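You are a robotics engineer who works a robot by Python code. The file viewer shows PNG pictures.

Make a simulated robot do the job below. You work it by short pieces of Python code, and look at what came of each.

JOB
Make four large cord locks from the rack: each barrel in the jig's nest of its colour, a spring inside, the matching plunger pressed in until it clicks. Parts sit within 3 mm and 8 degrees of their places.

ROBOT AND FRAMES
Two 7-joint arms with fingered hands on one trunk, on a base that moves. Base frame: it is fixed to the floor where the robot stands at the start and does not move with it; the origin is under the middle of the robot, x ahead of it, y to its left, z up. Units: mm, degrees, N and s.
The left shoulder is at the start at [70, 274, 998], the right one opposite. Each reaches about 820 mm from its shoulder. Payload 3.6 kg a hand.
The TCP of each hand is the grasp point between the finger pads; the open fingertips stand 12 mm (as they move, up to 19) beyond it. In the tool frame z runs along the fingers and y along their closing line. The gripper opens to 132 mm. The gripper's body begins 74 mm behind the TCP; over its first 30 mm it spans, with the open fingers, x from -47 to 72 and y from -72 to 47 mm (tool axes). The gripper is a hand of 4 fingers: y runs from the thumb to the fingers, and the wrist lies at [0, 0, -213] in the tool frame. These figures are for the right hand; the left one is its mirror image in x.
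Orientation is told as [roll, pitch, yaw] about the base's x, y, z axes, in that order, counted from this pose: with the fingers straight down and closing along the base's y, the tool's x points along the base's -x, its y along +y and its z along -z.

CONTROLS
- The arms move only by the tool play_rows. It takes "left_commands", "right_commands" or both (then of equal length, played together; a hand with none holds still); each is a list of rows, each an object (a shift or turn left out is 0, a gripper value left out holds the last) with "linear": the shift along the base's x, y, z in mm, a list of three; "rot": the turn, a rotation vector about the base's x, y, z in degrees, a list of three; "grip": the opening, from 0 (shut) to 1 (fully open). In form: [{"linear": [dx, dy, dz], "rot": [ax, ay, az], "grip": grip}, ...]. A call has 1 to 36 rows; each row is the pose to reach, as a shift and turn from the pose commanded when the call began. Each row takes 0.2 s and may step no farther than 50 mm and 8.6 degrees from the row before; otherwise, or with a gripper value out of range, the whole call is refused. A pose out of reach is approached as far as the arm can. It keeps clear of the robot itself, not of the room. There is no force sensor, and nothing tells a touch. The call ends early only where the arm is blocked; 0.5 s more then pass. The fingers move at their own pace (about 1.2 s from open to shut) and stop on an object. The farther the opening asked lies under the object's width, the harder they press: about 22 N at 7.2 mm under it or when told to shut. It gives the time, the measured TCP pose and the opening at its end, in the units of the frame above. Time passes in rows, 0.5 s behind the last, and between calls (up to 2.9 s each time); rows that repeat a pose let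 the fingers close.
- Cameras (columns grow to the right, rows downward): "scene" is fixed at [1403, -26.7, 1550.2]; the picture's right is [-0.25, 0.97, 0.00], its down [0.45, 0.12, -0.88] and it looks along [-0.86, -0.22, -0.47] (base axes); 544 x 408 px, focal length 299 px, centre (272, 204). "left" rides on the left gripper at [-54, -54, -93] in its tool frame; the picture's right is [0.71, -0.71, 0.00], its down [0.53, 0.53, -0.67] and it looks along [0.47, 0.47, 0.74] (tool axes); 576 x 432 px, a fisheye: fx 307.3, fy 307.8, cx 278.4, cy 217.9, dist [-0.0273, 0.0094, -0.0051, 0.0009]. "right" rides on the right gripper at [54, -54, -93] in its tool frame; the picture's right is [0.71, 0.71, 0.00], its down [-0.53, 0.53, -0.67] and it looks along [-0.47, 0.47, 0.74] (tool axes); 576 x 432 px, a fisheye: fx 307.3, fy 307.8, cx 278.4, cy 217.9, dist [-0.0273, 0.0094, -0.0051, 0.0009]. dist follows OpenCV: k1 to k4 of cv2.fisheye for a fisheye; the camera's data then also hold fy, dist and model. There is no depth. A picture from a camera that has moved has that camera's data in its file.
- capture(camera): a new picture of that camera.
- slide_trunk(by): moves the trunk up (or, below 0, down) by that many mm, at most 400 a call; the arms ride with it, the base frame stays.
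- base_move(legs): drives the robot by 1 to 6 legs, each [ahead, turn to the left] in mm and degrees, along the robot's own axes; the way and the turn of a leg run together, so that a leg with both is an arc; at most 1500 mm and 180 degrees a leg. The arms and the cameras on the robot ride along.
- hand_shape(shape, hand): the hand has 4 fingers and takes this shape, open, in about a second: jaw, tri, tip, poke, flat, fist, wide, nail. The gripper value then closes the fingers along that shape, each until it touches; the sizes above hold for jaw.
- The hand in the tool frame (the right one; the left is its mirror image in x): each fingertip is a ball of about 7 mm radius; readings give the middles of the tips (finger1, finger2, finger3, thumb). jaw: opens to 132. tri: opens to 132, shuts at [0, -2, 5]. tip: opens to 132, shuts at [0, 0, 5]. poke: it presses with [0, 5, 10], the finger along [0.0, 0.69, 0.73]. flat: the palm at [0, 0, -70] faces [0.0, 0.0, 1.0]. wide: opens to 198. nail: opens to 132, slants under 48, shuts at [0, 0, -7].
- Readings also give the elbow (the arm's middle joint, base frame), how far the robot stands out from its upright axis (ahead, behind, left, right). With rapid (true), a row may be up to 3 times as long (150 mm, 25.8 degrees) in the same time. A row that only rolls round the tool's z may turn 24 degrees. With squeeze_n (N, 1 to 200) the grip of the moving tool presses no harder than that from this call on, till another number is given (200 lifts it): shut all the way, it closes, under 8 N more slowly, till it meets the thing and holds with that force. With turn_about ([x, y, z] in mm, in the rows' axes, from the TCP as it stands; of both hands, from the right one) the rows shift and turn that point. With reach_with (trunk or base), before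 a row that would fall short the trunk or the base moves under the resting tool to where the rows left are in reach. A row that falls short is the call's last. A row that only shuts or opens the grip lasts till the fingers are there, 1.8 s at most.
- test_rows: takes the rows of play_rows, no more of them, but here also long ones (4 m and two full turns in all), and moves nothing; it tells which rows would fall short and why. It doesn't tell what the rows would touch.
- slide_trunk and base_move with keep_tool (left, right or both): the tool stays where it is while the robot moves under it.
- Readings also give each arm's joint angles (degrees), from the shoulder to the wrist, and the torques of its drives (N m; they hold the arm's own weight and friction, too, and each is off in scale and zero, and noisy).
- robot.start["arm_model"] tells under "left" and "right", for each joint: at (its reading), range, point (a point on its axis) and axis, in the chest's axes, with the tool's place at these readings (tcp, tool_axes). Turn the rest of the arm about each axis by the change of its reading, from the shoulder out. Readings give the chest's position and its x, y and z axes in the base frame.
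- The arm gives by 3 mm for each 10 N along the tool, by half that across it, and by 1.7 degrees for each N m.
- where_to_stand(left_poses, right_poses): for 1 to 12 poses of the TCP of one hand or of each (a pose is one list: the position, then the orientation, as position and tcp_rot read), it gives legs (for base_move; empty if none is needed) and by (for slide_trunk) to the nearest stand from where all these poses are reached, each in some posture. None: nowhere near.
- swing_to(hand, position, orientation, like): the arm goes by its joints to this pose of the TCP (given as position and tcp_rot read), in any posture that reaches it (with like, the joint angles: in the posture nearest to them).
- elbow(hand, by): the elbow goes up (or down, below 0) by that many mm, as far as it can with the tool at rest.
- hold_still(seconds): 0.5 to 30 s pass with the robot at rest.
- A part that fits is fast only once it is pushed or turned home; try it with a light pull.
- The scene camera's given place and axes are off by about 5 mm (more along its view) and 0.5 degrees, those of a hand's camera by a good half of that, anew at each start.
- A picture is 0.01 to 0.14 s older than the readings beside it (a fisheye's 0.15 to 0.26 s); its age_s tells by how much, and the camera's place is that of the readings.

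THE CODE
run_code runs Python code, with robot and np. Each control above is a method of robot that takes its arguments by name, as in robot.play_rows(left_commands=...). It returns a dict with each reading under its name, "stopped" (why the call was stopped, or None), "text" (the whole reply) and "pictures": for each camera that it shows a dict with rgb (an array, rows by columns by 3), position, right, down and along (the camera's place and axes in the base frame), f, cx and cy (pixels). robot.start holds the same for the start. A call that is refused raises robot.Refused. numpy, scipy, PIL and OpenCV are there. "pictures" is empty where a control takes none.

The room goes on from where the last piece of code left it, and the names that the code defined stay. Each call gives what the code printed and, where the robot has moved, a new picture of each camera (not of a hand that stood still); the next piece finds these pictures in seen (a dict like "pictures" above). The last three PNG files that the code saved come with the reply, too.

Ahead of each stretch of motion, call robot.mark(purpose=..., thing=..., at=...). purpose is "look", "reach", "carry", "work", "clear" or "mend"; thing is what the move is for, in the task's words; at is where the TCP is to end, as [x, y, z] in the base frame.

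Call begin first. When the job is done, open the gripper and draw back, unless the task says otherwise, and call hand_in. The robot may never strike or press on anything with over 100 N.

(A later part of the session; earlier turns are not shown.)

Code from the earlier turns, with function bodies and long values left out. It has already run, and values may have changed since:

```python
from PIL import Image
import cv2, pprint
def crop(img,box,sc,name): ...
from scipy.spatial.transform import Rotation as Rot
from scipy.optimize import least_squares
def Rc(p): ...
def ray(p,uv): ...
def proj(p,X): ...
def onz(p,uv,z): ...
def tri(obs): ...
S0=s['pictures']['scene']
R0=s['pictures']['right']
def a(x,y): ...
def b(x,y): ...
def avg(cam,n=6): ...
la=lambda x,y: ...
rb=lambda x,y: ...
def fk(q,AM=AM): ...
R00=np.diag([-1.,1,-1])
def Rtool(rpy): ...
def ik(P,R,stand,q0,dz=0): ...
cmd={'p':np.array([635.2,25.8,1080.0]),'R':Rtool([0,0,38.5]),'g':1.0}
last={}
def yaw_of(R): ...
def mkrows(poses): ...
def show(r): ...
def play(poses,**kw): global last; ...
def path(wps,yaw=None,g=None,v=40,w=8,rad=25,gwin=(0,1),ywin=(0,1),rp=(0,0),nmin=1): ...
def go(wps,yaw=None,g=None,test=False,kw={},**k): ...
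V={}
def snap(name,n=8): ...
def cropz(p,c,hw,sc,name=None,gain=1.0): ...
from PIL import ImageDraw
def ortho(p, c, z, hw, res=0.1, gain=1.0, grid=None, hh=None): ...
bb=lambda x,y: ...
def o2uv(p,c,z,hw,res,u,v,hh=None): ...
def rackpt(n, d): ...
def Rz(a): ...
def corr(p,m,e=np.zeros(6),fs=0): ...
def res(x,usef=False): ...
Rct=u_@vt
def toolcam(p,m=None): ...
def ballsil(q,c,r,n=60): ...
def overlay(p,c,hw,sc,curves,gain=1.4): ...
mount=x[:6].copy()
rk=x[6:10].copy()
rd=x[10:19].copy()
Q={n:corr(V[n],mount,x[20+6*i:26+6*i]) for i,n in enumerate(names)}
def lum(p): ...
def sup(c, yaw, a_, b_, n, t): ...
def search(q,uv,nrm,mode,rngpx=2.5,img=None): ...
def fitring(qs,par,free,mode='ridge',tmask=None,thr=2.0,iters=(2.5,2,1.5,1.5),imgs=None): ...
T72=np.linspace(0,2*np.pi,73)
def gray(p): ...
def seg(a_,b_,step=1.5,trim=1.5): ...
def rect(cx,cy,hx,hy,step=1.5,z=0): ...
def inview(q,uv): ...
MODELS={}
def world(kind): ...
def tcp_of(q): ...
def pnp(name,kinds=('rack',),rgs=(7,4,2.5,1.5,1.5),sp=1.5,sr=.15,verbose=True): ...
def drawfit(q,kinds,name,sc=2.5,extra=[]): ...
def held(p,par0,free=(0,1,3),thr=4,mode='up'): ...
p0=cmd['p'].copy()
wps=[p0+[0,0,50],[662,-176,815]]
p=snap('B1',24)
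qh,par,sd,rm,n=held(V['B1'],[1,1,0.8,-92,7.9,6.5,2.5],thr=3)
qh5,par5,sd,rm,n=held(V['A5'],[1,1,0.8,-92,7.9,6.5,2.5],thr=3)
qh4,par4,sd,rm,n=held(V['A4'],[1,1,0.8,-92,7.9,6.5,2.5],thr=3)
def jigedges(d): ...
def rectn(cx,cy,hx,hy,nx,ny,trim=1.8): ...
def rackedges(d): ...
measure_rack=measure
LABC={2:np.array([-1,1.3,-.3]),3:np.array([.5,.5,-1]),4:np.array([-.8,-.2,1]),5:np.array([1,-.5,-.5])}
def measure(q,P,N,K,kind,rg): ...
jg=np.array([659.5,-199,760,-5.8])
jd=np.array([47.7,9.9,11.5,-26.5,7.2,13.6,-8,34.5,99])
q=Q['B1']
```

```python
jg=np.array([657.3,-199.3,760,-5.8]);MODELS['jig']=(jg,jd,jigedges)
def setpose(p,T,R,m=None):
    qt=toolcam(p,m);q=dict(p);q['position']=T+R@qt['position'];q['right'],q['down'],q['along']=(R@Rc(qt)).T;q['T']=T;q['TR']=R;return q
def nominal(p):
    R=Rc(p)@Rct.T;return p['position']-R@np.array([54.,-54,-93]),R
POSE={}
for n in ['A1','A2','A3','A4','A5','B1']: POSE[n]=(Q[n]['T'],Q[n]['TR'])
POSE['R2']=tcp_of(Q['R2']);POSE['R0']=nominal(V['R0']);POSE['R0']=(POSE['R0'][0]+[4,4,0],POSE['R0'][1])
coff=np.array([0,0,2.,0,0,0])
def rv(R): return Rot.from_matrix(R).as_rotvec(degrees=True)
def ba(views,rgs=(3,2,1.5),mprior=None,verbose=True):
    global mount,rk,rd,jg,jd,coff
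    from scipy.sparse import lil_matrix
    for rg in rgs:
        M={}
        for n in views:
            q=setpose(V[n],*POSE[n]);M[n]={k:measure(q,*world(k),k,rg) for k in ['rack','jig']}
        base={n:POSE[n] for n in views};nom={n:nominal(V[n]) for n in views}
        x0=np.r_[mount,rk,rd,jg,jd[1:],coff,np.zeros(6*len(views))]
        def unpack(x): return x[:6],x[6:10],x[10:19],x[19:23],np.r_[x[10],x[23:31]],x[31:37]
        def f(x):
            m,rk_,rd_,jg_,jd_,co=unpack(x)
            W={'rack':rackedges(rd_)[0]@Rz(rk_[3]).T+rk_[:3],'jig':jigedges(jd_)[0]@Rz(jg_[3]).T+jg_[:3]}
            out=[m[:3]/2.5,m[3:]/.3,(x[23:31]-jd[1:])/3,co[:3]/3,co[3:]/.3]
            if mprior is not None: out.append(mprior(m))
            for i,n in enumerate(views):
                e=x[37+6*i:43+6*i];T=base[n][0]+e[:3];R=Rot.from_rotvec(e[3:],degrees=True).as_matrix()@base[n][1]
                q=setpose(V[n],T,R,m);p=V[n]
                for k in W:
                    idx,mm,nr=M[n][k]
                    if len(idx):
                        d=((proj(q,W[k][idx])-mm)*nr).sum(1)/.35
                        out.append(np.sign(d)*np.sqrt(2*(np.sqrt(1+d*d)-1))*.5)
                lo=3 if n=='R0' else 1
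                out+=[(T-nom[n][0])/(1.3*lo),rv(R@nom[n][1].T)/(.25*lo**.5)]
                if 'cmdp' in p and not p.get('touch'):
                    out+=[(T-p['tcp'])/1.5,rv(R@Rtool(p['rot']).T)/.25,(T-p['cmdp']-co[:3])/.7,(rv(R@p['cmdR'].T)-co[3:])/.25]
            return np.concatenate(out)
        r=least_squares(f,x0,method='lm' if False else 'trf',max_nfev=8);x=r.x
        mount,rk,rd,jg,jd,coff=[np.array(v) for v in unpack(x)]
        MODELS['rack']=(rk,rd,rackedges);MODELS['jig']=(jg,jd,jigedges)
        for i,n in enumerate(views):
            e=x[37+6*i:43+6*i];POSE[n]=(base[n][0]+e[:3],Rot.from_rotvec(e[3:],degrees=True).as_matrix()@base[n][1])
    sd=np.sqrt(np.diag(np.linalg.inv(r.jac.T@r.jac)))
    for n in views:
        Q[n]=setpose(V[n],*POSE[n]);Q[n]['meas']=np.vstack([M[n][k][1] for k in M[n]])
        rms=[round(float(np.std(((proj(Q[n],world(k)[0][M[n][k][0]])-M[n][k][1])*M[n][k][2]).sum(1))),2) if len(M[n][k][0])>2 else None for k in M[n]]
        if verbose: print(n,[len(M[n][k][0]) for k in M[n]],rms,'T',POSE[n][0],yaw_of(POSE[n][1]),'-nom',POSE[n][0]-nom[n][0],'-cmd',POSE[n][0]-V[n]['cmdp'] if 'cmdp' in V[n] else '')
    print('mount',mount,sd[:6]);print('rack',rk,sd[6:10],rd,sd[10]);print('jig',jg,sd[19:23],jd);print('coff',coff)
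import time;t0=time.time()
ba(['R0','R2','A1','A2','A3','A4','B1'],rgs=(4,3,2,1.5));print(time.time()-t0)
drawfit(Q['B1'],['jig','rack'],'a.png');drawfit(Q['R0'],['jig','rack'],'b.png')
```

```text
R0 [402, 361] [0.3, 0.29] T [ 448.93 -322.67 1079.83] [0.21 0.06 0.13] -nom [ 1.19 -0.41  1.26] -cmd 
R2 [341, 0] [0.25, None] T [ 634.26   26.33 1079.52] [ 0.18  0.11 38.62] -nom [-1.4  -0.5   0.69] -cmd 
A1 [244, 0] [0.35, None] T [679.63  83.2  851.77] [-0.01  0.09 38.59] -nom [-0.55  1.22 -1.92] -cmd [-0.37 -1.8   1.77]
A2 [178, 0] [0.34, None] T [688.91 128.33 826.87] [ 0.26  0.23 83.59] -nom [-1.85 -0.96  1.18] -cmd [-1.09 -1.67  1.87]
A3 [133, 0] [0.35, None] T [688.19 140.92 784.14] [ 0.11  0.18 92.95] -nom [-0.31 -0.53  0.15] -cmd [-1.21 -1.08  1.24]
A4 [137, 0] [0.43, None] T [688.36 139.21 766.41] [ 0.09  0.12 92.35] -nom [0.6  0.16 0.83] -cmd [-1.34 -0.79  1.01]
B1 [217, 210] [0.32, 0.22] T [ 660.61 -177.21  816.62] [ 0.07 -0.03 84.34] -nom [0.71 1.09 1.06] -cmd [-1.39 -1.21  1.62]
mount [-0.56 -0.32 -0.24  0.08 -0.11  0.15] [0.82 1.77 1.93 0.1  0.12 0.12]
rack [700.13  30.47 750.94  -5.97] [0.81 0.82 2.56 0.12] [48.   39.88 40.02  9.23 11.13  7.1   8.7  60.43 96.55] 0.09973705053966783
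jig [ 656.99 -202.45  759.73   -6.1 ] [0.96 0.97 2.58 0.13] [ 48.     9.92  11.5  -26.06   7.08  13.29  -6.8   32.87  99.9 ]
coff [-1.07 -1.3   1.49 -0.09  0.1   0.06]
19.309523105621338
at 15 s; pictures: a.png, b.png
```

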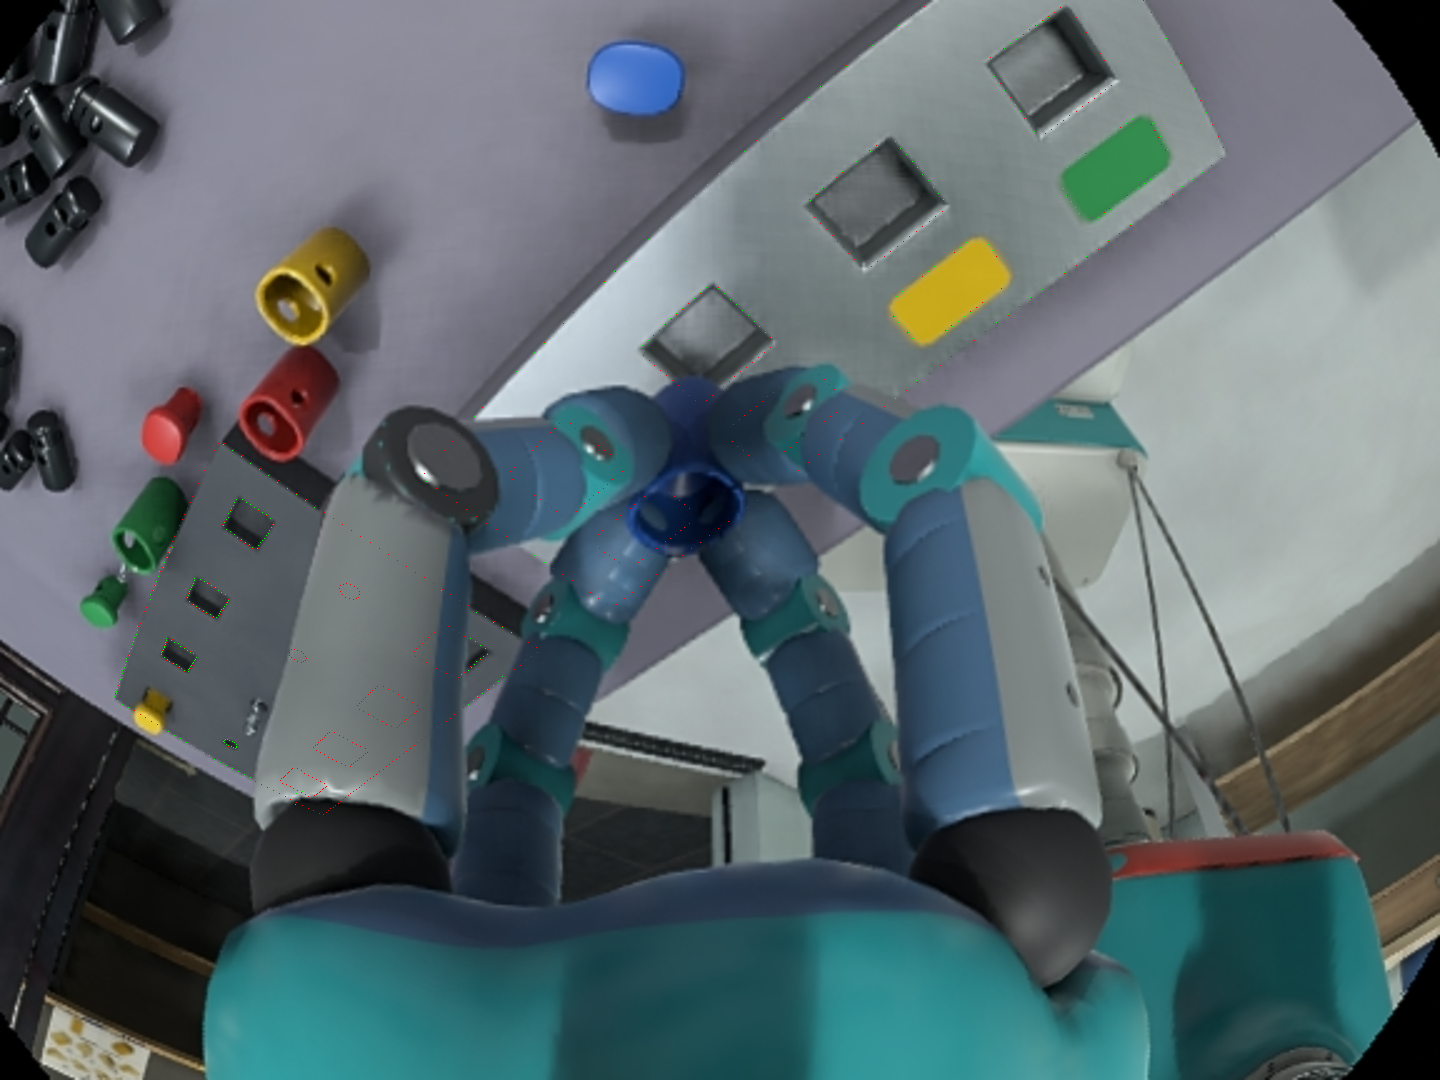

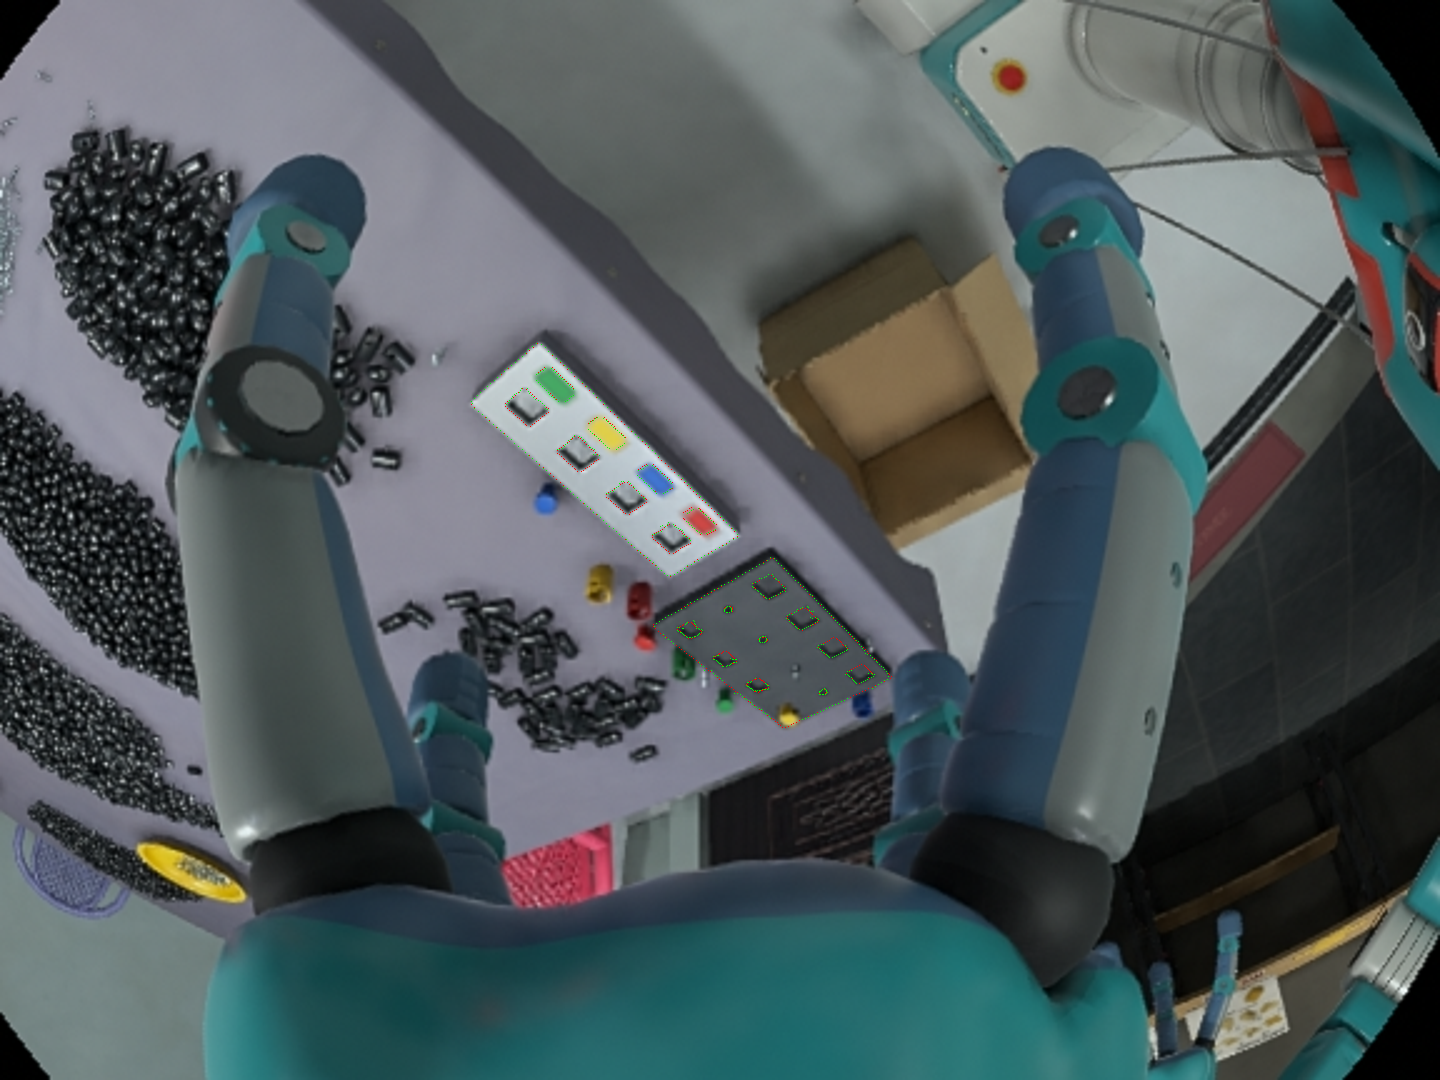

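```python
def sil_pts(q,c,r,ang):
    d=np.array(c)-q['position'];L=np.linalg.norm(d);d=d/L
    up=np.array([0,0,1.]);a_=up-d*(up@d);a_/=np.linalg.norm(a_);b_=np.cross(d,a_);t=np.radians(ang)
    sa=r/L;ca=np.sqrt(1-sa*sa)
    return proj(q,q['position']+100*(ca*d+sa*(np.outer(np.cos(t),a_)+np.outer(np.sin(t),b_))))
ang=np.linspace(-70,70,29)
def tipset(rad,z): return [np.array([rad,0,z]),np.array([0,rad,z]),np.array([-rad,0,z]),np.array([0,-rad,z])]
sets=[('A1',72.6),('A2',72.6),('R2',72.6),('A4',20.7)]
m=np.array([1.3,1.0,1.0,0.08,-0.05,0.15]);sh=np.array([7.5,0,-.7,0,-.7])
for rg in (5,3,2):
    FM=[]
    for n,rad in sets:
        q=toolcam(V[n],m);j=3 if n=='A4' else 1
        for i,c in enumerate(tipset(rad+sh[j],5+sh[j+1])):
            uv=sil_pts(q,c,sh[0],ang);nr=uv-proj(q,c);nr/=np.linalg.norm(nr,axis=1)[:,None]
            mm,st=search(q,uv,nr,'abs',rg);k=st>5
            FM.append((n,rad,j,i,ang[k],mm[k],nr[k]))
    def ff(z):
        m=z[:6];sh=z[6:];o=[]
        for n,rad,j,i,an,mm,nr in FM:
            c=tipset(rad+sh[j],5+sh[j+1])[i];o.append(((sil_pts(toolcam(V[n],m),c,sh[0],an)-mm)*nr).sum(1))
        return np.r_[np.concatenate(o)/2,(m[3:]-mount[3:])/.12,m[:3]/3,(sh[2]+sh[0]-7)/.3,sh[1]/.5,(sh[4]+sh[0]-7)/.5,sh[3]/.7]
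    r=least_squares(ff,np.r_[m,sh],loss='soft_l1',f_scale=.5);m=r.x[:6];sh=r.x[6:]
print(m,sh,np.std(r.fun[:-10])*2, 'cam in tool',toolcam(V['A1'],m)['position'],'TCP px',proj(toolcam(V['A1'],m),[0,0,0]))
ims=[]
for n,rad in [sets[1],sets[3]]:
    q=toolcam(V[n],m);j=3 if n=='A4' else 1
    ims.append(np.hstack([overlay(V[n],proj(q,c),30,7,[(sil_pts(q,c,sh[0],ang),(255,0,0))]) for c in tipset(rad+sh[j],5+sh[j+1])]))
Image.fromarray(np.vstack(ims)).save('a.png');mfing=m.copy()
```

```text
[ 2.01 -0.06  0.84  0.06 -0.27  0.23] [ 8.38 -0.02 -1.5   1.38 -0.19] 0.5659998034471049 cam in tool [ 55.06 -52.22 -92.33] TCP px [273.98 204.56]
at 15 s; pictures: a.png
```

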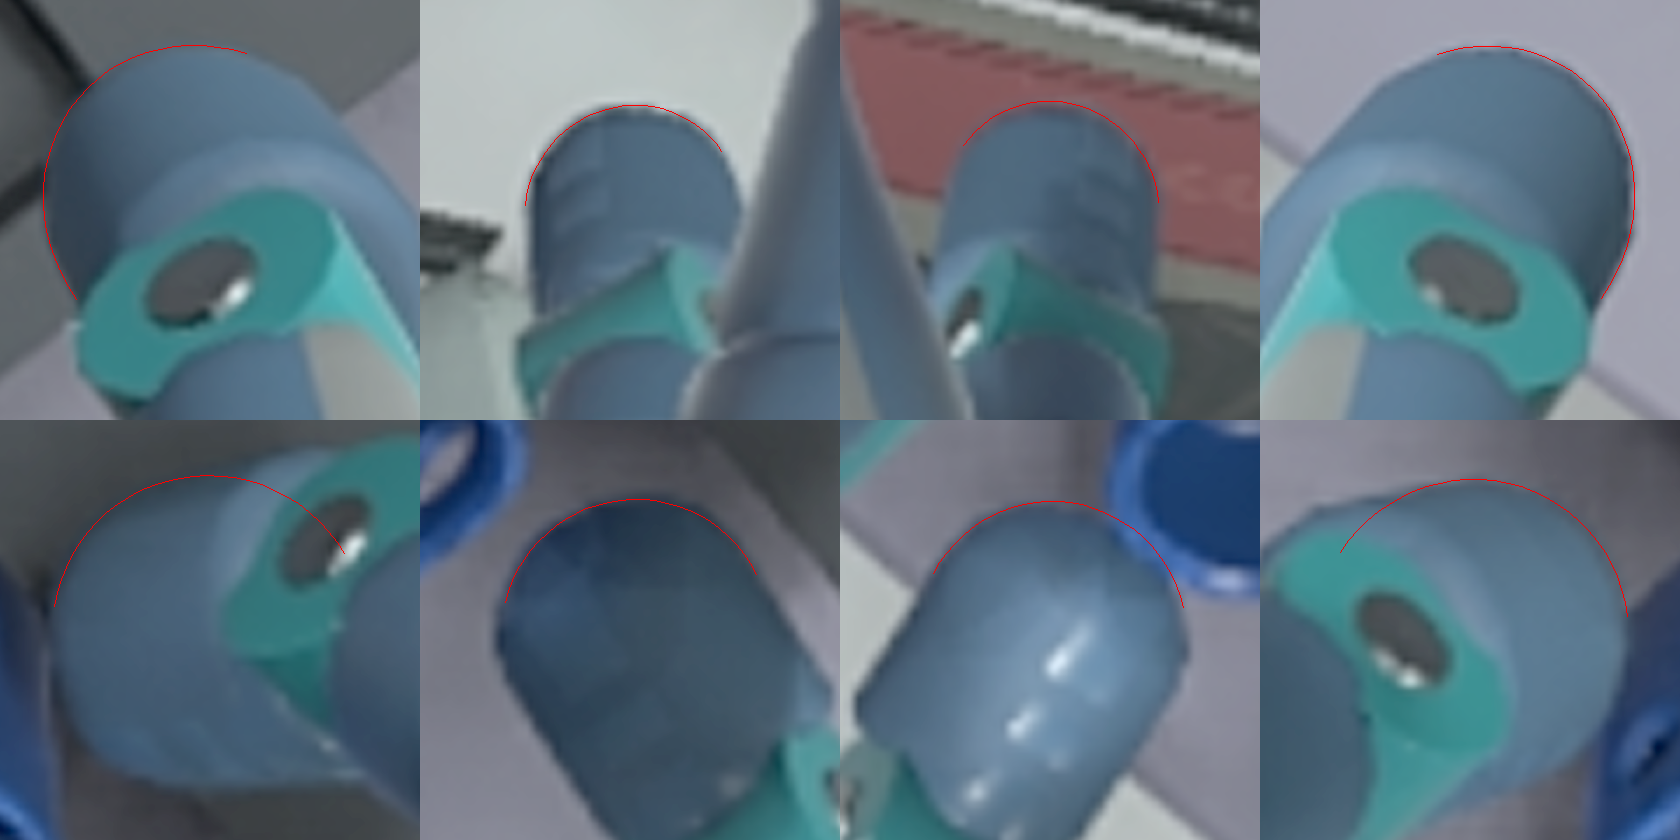

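```python
def mprior(m):
    q=toolcam(V['A1'],m)
    return np.r_[(proj(q,[0,0,0])-[274.0,204.5])/[.4,1.0],(m[2]-mfing[2])/1.0,(m[0]-mfing[0])/.6]
ba(['R0','R2','A1','A2','A3','A4','B1'],rgs=(3,2,1.5),mprior=mprior)
def nest(i,z=0): return Rz(jg[3])@np.array([0,(i-2.5)*jd[0],z])+jg[:3]
def pnp(name,kinds=('rack','jig'),rgs=(5,3,2,1.5),verbose=True,sp=.8):
    p=V[name];W={k:world(k) for k in kinds}
    T0=p['cmdp']+coff[:3];R0_=Rot.from_rotvec(coff[3:],degrees=True).as_matrix()@p['cmdR'];nom=nominal(p)
    if p.get('touch'): T0=(nom[0]+p['tcp'])/2;R0_=nom[1];sp=2
    e=np.zeros(6)
    mk=lambda e:setpose(p,T0+e[:3],Rot.from_rotvec(e[3:],degrees=True).as_matrix()@R0_)
    for rg in rgs:
        q=mk(e);M=[(W[k][0],)+measure(q,*W[k],k,rg) for k in kinds]
        P=np.vstack([m[0][m[1]] for m in M]);mm=np.vstack([m[2] for m in M]);nr=np.vstack([m[3] for m in M])
        def f(e):
            q=mk(e);d=((proj(q,P)-mm)*nr).sum(1)/.35
            return np.r_[np.sign(d)*np.sqrt(2*(np.sqrt(1+d*d)-1))*.5,e[:3]/sp,e[3:]/.25,rv(q['TR']@nom[1].T)/.25,rv(q['TR']@Rtool(p['rot']).T)/.25]
        r=least_squares(f,e);e=r.x
    q=mk(e);q['meas']=mm;Q[name]=q;POSE[name]=(q['T'],q['TR'])
    sd=np.sqrt(np.diag(np.linalg.inv(r.jac.T@r.jac)))
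    if verbose: print(name,'n',[len(m[1]) for m in M],'rms',round(float(np.std(((proj(q,P)-mm)*nr).sum(1))),2),'sd',sd[:3],'| TCP',q['T'],yaw_of(q['TR']),'-cmd',q['T']-p['cmdp'])
    return q
pnp('A5')
BAR=fitring([Q[k] for k in ['A1','A2','A3','A4']],[690,139,766.5,0,7.9,6.5,2.5],[0,1,2,3,4,5,6],'up',thr=5,iters=(4,3,2,1.5))[:4];print(BAR)
zb=BAR[0][2]-Q['A5']['T'][2];print('rim above TCP',zb)
qh,par,sd,rm,n=held(V['B1'],[0,0,zb,-90,7.9,6.5,2.5],free=(0,1),thr=3);print(par,sd,rm,n)
print('nest3',nest(3))
cv=[(proj(qh,sup(par[:3],*par[3:],T72)),(255,0,0)),(proj(qh,sup(par[:3],par[3],9.7,8.1,2.5,T72)),(255,255,0)),(proj(qh,sup(par[:3]-[0,0,26],par[3],9.7,8.1,2.5,T72)),(255,255,0))]
q4=Q['A4'];b4=BAR[0]
cv4=[(proj(q4,sup(b4[:3],*b4[3:],T72)),(255,0,0)),(proj(q4,sup(b4[:3],b4[3],9.7,8.1,2.5,T72)),(255,255,0)),(proj(q4,sup(b4[:3]-[0,0,26],b4[3],9.7,8.1,2.5,T72)),(255,255,0))]
Image.fromarray(np.hstack([overlay(V['A4'],(274,180),48,9,cv4,1.7),overlay(V['B1'],(274,180),48,9,cv,1.7)])).save('a.png')
```

```text
R0 [402, 362] [0.3, 0.29] T [ 448.24 -324.89 1079.9 ] [0.28 0.06 0.15] -nom [ 0.49 -2.63  1.32] -cmd 
R2 [341, 0] [0.25, None] T [ 634.24   25.88 1079.38] [ 0.13  0.17 38.61] -nom [-1.42 -0.95  0.55] -cmd 
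A1 [243, 0] [0.35, None] T [679.76  82.08 851.71] [-0.09  0.14 38.58] -nom [-0.42  0.11 -1.99] -cmd [-0.24 -2.92  1.71]
A2 [178, 0] [0.34, None] T [688.94 128.51 826.85] [ 0.27  0.2  83.6 ] -nom [-1.82 -0.78  1.15] -cmd [-1.06 -1.49  1.85]
A3 [133, 0] [0.35, None] T [688.15 141.39 784.2 ] [ 0.13  0.16 92.94] -nom [-0.35 -0.06  0.21] -cmd [-1.25 -0.61  1.3 ]
A4 [137, 0] [0.43, None] T [688.34 139.68 766.45] [ 0.11  0.12 92.34] -nom [0.57 0.63 0.87] -cmd [-1.36 -0.32  1.05]
B1 [217, 210] [0.32, 0.22] T [ 660.57 -176.82  816.68] [ 0.11 -0.02 84.35] -nom [0.68 1.47 1.12] -cmd [-1.43 -0.82  1.68]
mount [ 1.78  0.08  0.27  0.15 -0.19  0.14] [0.26 0.43 0.76 0.1  0.11 0.12]
rack [698.25  29.75 750.83  -6.  ] [0.53 0.59 0.84 0.12] [47.96 39.87 40.    9.22 11.12  7.1   8.7  60.39 96.45] 0.09698463347282438
jig [ 655.01 -203.09  759.72   -6.12] [0.72 0.74 0.9  0.12] [ 47.96   9.91  11.48 -26.03   7.07  13.28  -6.78  32.84  99.82]
coff [-1.06 -1.22  1.5  -0.1   0.12  0.06]
A5 n [142, 0] rms 0.43 sd [0.13 0.08 0.2 ] | TCP [688.41 139.73 766.66] [ 0.12  0.08 92.32] -cmd [-1.29 -0.27  1.26]
(array([689.61, 137.81, 765.79,   0.27,   7.95,   6.61,   2.46]), array([0.06, 0.08, 0.14, 1.42, 0.06, 0.05, 0.08]), np.float64(0.46950809013495826), 228)
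rim above TCP -0.8696499126026538
[  0.1    0.69  -0.87 -90.     7.9    6.5    2.5 ] [0.07 0.07] 0.45249085771160624 58
nest3 [ 657.56 -179.25  759.72]
at 15 s; pictures: a.png
```

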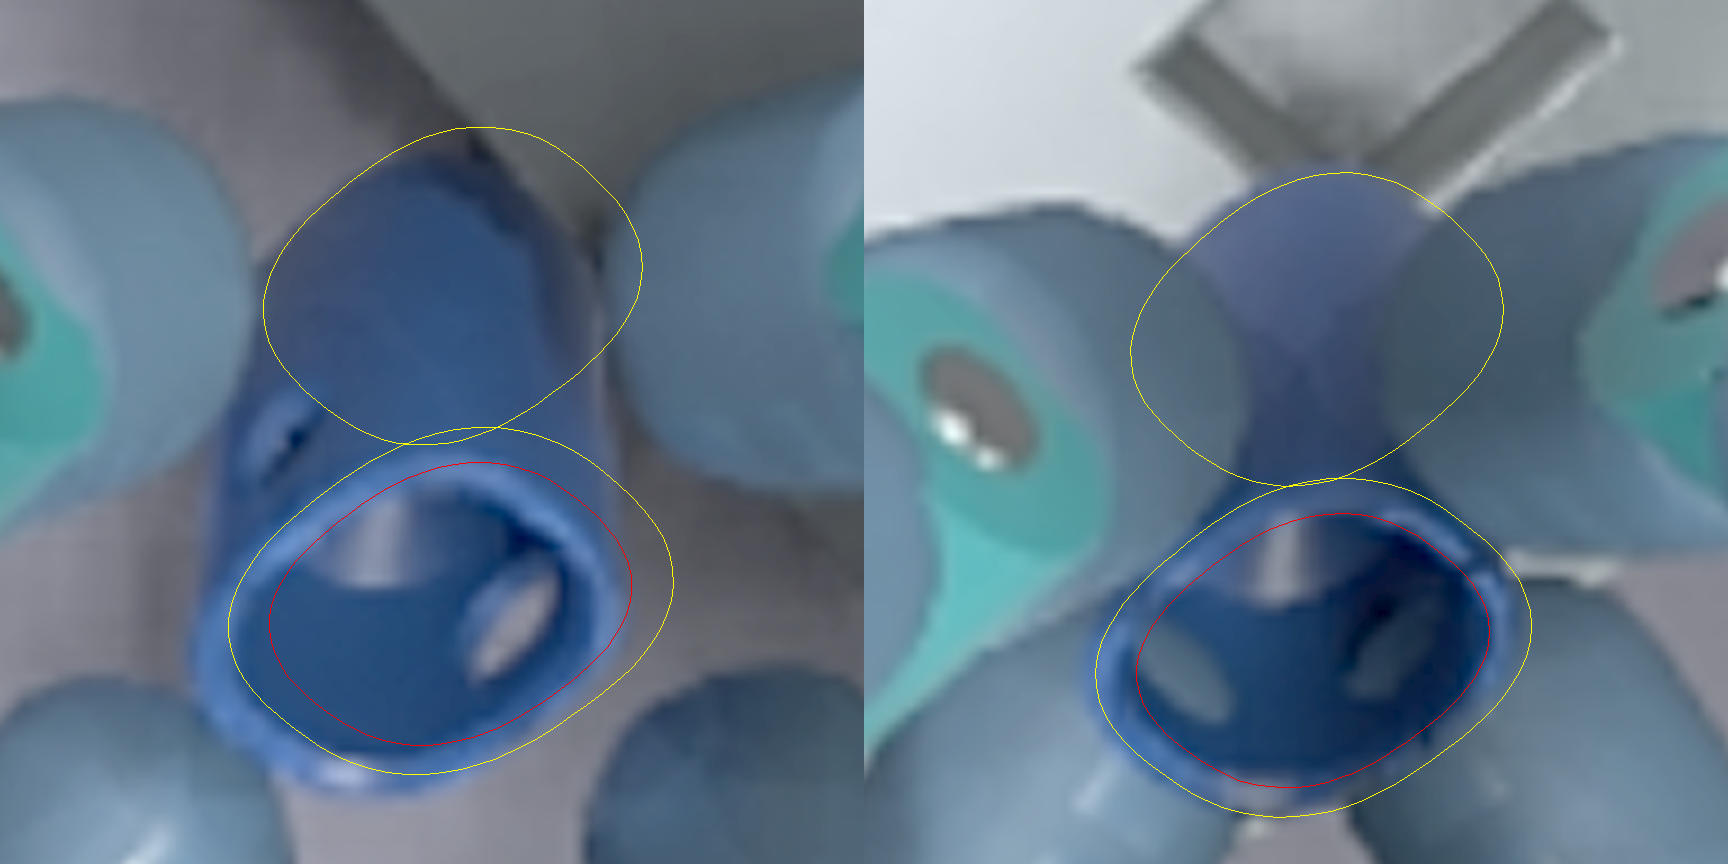

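```python
hb=par[:3].copy()
def aim(q,Ttarget): return np.array(Ttarget)-(q['T']-q['cmdp'])
Tt=nest(3)-Rz(84)@hb+[0,0,27+3]
robot.mark(purpose="carry",thing="blue barrel",at=[float(v) for v in Tt-[0,0,13]])
r=go([aim(Q['B1'],Tt)],yaw=83.6,v=8)
p=snap('B2',12);q=pnp('B2')
qh,par,sd,rm,n=held(p,[0,0,zb,-90,7.9,6.5,2.5],free=(0,1),thr=3);print(par,sd,rm,n)
Xw=q['T']+q['TR']@R00@(par[:3]-[0,0,27]);print('barrel bottom - nest',Xw-nest(3))
drawfit(q,['jig'],'a.png')
```

```text
t 16.0 stop None | pos [657.6, -181.3, 790.8] rot [0.2, -0.1, 83.7] w 12.6 | cmd [ 659.67 -178.6   788.91] [ 0.   0.  83.6]
  tips [[15.0, -0.1, 5.0], [-0.2, 11.9, 4.9], [-12.8, -0.2, 6.0], [-0.4, -13.3, 5.0]] q [85.0, 115.4, -87.5, 121.1, -77.5, 73.7, 66.8] tq [4.94, 3.91, 4.87, -0.78, -0.01, 0.27, 0.01]
std 5.573659369906371 t None
B2 n [199, 214] rms 0.31 sd [0.07 0.06 0.09] | TCP [ 659.37 -181.46  790.76] [ 0.16  0.1  83.69] -cmd [-0.3  -2.86  1.85]
[  0.04   0.39  -0.87 -90.     7.9    6.5    2.5 ] [0.07 0.1 ] 0.5205756603101765 49
barrel bottom - nest [ 1.34 -2.17  3.17]
at 16 s; pictures: scene, right, a.png
```

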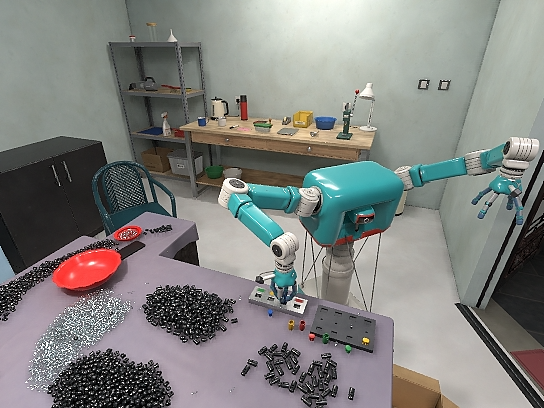

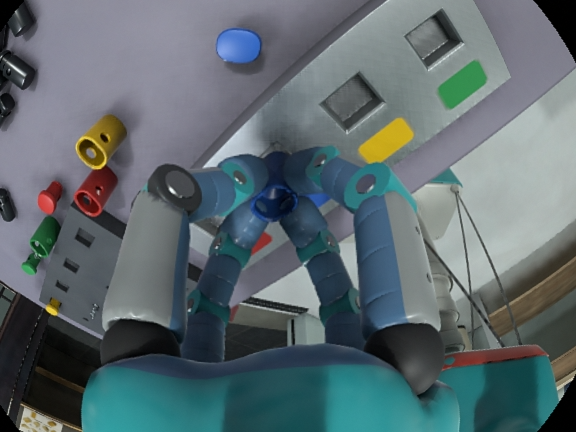

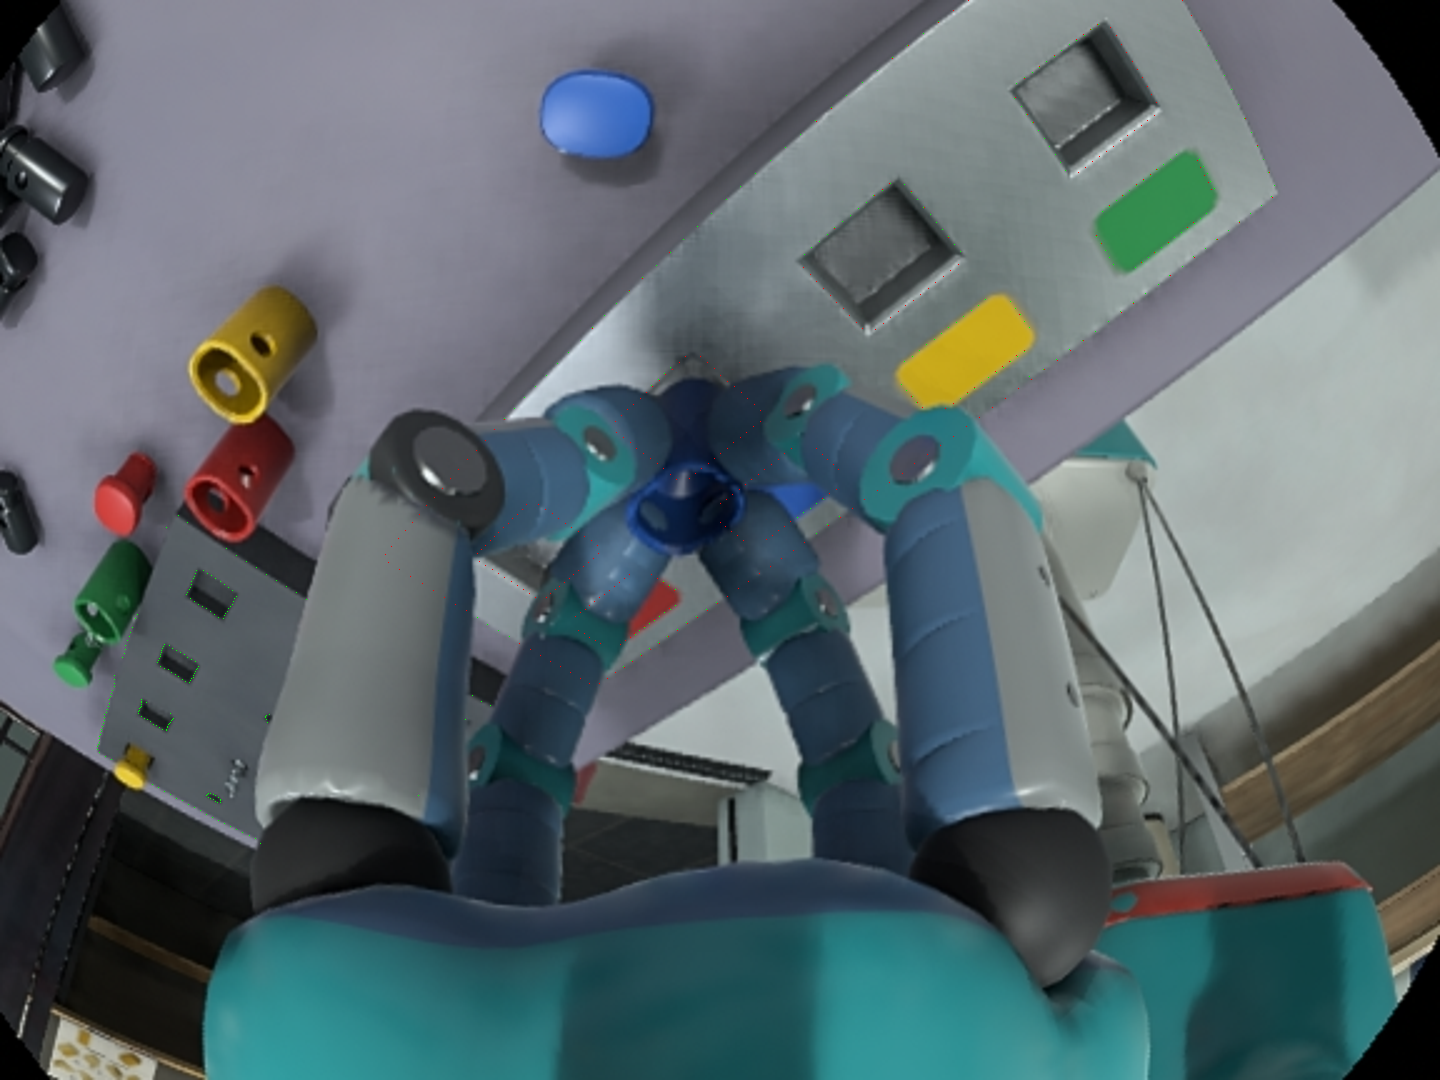

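```python
p=snap('B2',6);q=pnp('B2')
def foot(q,h,L): return q['T']+q['TR']@R00@(np.array(h)-[0,0,L])
hb=np.array([0.05,0.5,zb])
d=nest(3,1.5)-foot(q,hb,27);print(d)
r=go([cmd['p']+d],v=1.5,nmin=3)
p=snap('B3',8);q=pnp('B3');print('foot-nest',foot(q,hb,27)-nest(3))
```

```text
std 2.828106746766327 t None
B2 n [200, 214] rms 0.31 sd [0.07 0.06 0.09] | TCP [ 659.37 -181.45  790.75] [ 0.16  0.1  83.69] -cmd [-0.31 -2.85  1.84]
[-1.23  2.14 -1.66]
t 17.1 stop None | pos [657.3, -177.8, 789.3] rot [0.2, 0.0, 83.7] w 12.6 | cmd [ 658.44 -176.46  787.25] [ 0.   0.  83.6]
  tips [[15.0, -0.1, 5.0], [-0.2, 11.9, 4.9], [-14.2, 0.4, 6.2], [-0.4, -13.3, 5.0]] q [84.9, 114.9, -87.4, 121.2, -77.7, 73.6, 67.4] tq [4.78, 3.87, 4.72, -1.07, 0.02, 0.23, -0.03]
std 3.773868924578878 t None
B3 n [207, 213] rms 0.31 sd [0.06 0.06 0.09] | TCP [ 658.44 -178.3   788.74] [ 0.15  0.09 83.73] -cmd [-0.01 -1.84  1.49]
foot-nest [0.31 1.02 1.15]
at 17 s; pictures: scene
```

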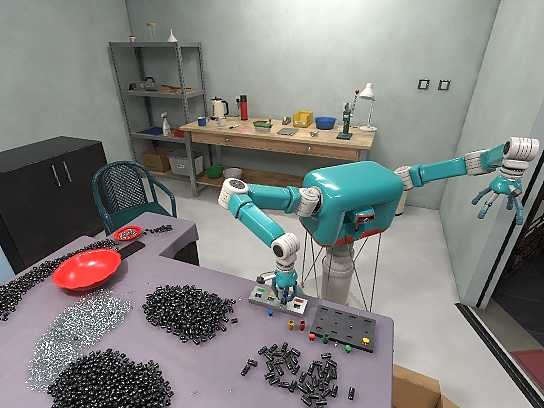

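```python
def rest(t=0.5):
    global last
    r=robot.hold_still(seconds=t);last=r;show(r);return r
rest(0.6)
p=snap('B4',8);q=pnp('B4');print('foot-nest',foot(q,hb,27)-nest(3))
```

```text
t 17.7 stop None | pos [657.3, -177.9, 789.3] rot [0.2, 0.0, 83.7] w 13.2 | cmd [ 658.44 -176.46  787.25] [ 0.   0.  83.6]
  tips [[15.0, -0.1, 5.0], [-0.2, 11.9, 4.9], [-13.1, -0.2, 5.6], [-0.4, -13.3, 5.0]] q [84.9, 114.9, -87.4, 121.2, -77.7, 73.6, 67.4] tq [4.82, 4.26, 4.91, -0.58, 0.02, 0.26, 0.02]
std 3.1731157886779826 t None
B4 n [205, 213] rms 0.31 sd [0.06 0.06 0.09] | TCP [ 658.48 -178.41  788.72] [ 0.14  0.1  83.71] -cmd [ 0.04 -1.95  1.46]
foot-nest [0.35 0.91 1.13]
at 18 s; pictures: scene
```

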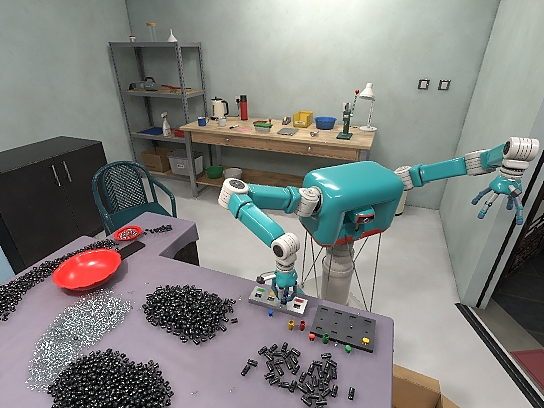

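```python
def orthoL(p,c,yaw,hw,hh,res=0.05,gain=1.0,grid=None):
    ys=(np.arange(int(2*hw/res))+.5)*res-hw; xs=(np.arange(int(2*hh/res))+.5)*res-hh
    Y,X=np.meshgrid(ys,xs);P=np.stack([X,Y,0*X],-1)@Rz(yaw).T+c
    uv=proj(p,P).astype(np.float32);im=cv2.remap(p['rgb'],uv[...,0],uv[...,1],cv2.INTER_CUBIC)
    im=(255*(im/255.)**(1/gain)).astype(np.uint8)
    if grid:
        I=Image.fromarray(im);d=ImageDraw.Draw(I,'RGBA')
        for y in np.arange(-np.floor(hw/grid)*grid,hw,grid):
            u=(y+hw)/res;d.line([(u,0),(u,I.size[1])],fill=(255,255,0,120 if y==0 else 50));d.text((u+2,2),'%g'%y,fill=(255,255,0))
        for x in np.arange(-np.floor(hh/grid)*grid,hh,grid):
            v=(x+hh)/res;d.line([(0,v),(I.size[0],v)],fill=(255,255,0,120 if x==0 else 50));d.text((2,v+2),'%g'%x,fill=(255,255,0))
        im=np.array(I)
    return im
q=Q['B4']
Image.fromarray(np.hstack([orthoL(q,nest(i),jg[3],16,16,.04,1,2) for i in (1,2)])).save('a.png')
for i in (1,2): print(Rz(-jg[3])@(q['position']-nest(i)))
```

```text
[ 53.46  41.76 121.82]
[ 53.46  -6.19 121.82]
at 18 s; pictures: a.png
```

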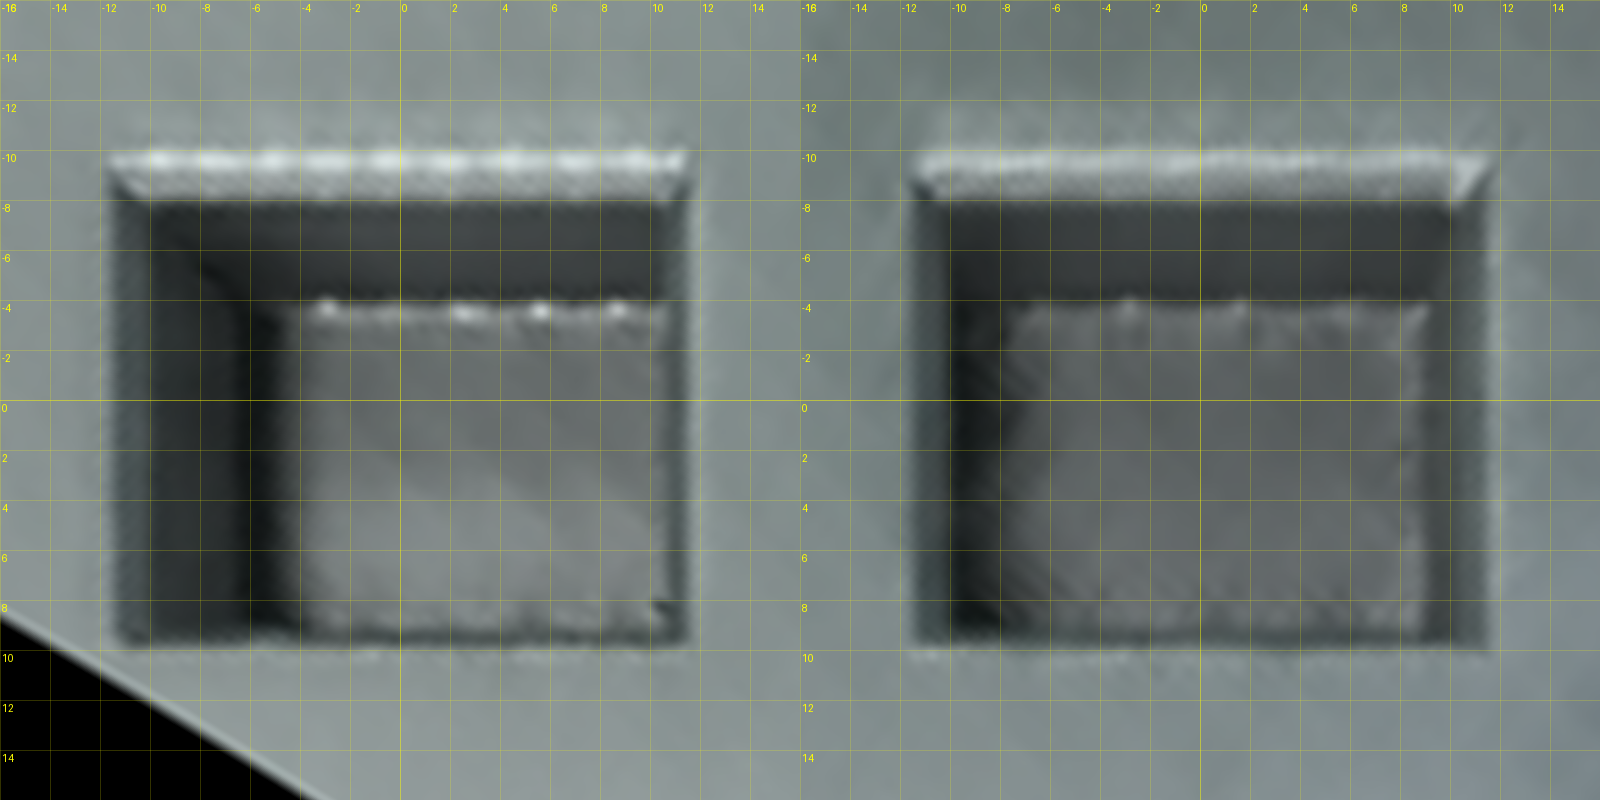

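```python
robot.mark(purpose="carry",thing="blue barrel",at=[658.1,-179.3,777.6])
p1=cmd['p']+[-0.3,-0.5,-1];p2=p1+[0,0,-10.1]
r=play([(p1+(p2-p1)*f,cmd['R'],None) for f in (0,.2,.5,.8,1)])
p=snap('B5',8);q=pnp('B5');print('foot-nest',foot(q,hb,27)-nest(3))
qh,par,sd,rm,n=held(p,[0,0,zb,-90,7.9,6.5,2.5],free=(0,1),thr=3);print(par,sd,rm,n)
Image.fromarray(np.hstack([cropz(V[k],(274,185),55,8,gain=1.6) for k in ['B4','B5']])).save('b.png')
```

```text
t 19.2 stop None | pos [656.8, -178.6, 778.2] rot [0.2, 0.0, 83.7] w 12.4 | cmd [ 658.14 -176.96  776.15] [ 0.   0.  83.6]
  tips [[15.0, -0.1, 5.0], [-0.2, 11.9, 4.9], [-13.1, -0.2, 5.6], [-0.4, -13.3, 5.0]] q [83.7, 114.4, -88.1, 121.4, -78.7, 71.8, 67.8] tq [4.46, 3.08, 4.35, -1.06, 0.01, -0.17, 0.02]
std 3.3151557108701586 t None
B5 n [195, 206] rms 0.34 sd [0.05 0.06 0.08] | TCP [ 657.62 -178.74  778.25] [ 0.14  0.11 83.73] -cmd [-0.52 -1.78  2.09]
foot-nest [-0.5   0.57 -9.35]
[  0.09   0.72  -0.87 -90.     7.9    6.5    2.5 ] [0.07 0.09] 0.5361236146955148 53
at 19 s; pictures: scene, right, b.png
```

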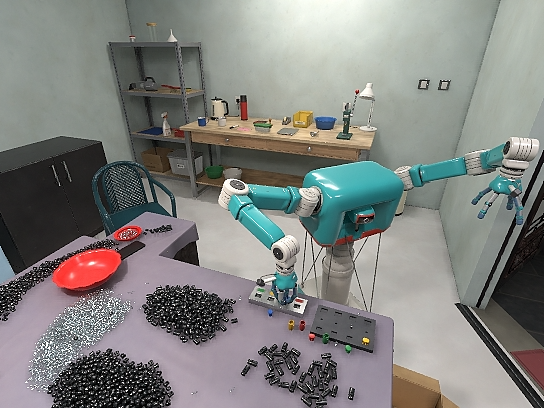

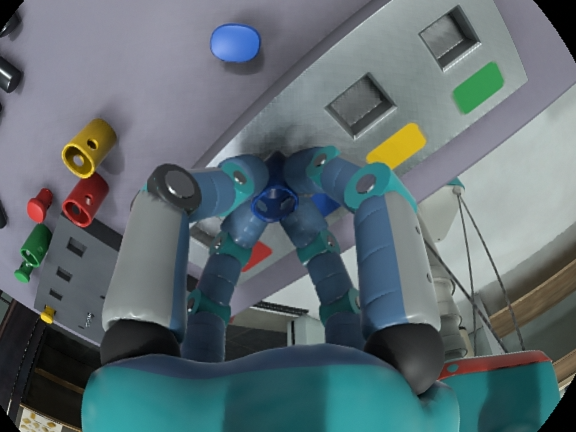

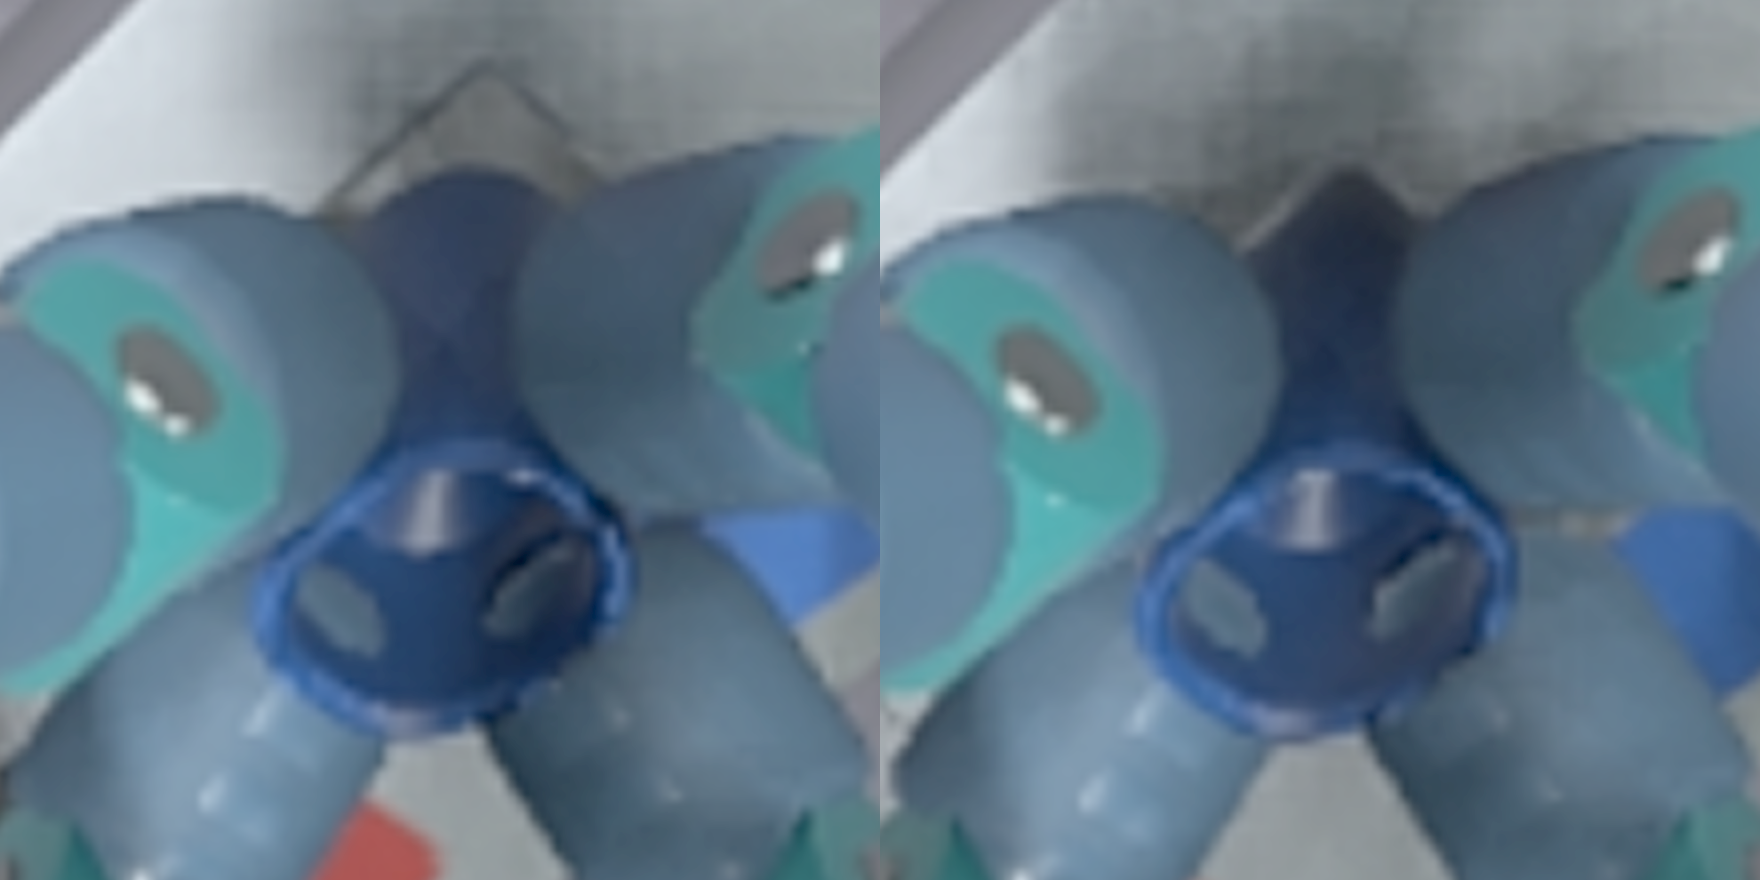

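```python
ZB=765.8
g0={'yB':onz(Q['B2'],(228/2.5,380/2.5),ZB),'rB':onz(Q['B2'],(220/2.5,505/2.5),ZB),'gB':onz(Q['B2'],(97/2.5,615/2.5),ZB)}
print(g0)
rows=[]
for k,vs in [('yB',['B1','B2','B5','R0']),('rB',['B1','B2','B5','R0']),('gB',['B1','B2','B5','R2'])]:
    rows.append(np.hstack([orthoL(Q[v],np.round(g0[k],0)*[1,1,0]+[0,0,ZB],0,16,16,.07,1.3,5) for v in vs]))
Image.fromarray(np.vstack(rows)).save('a.png')
```

```text
{'yB': array([ 739.63, -136.35,  765.8 ]), 'rB': array([ 732.08, -102.04,  765.8 ]), 'gB': array([762.42, -26.75, 765.8 ])}
at 19 s; pictures: a.png
```

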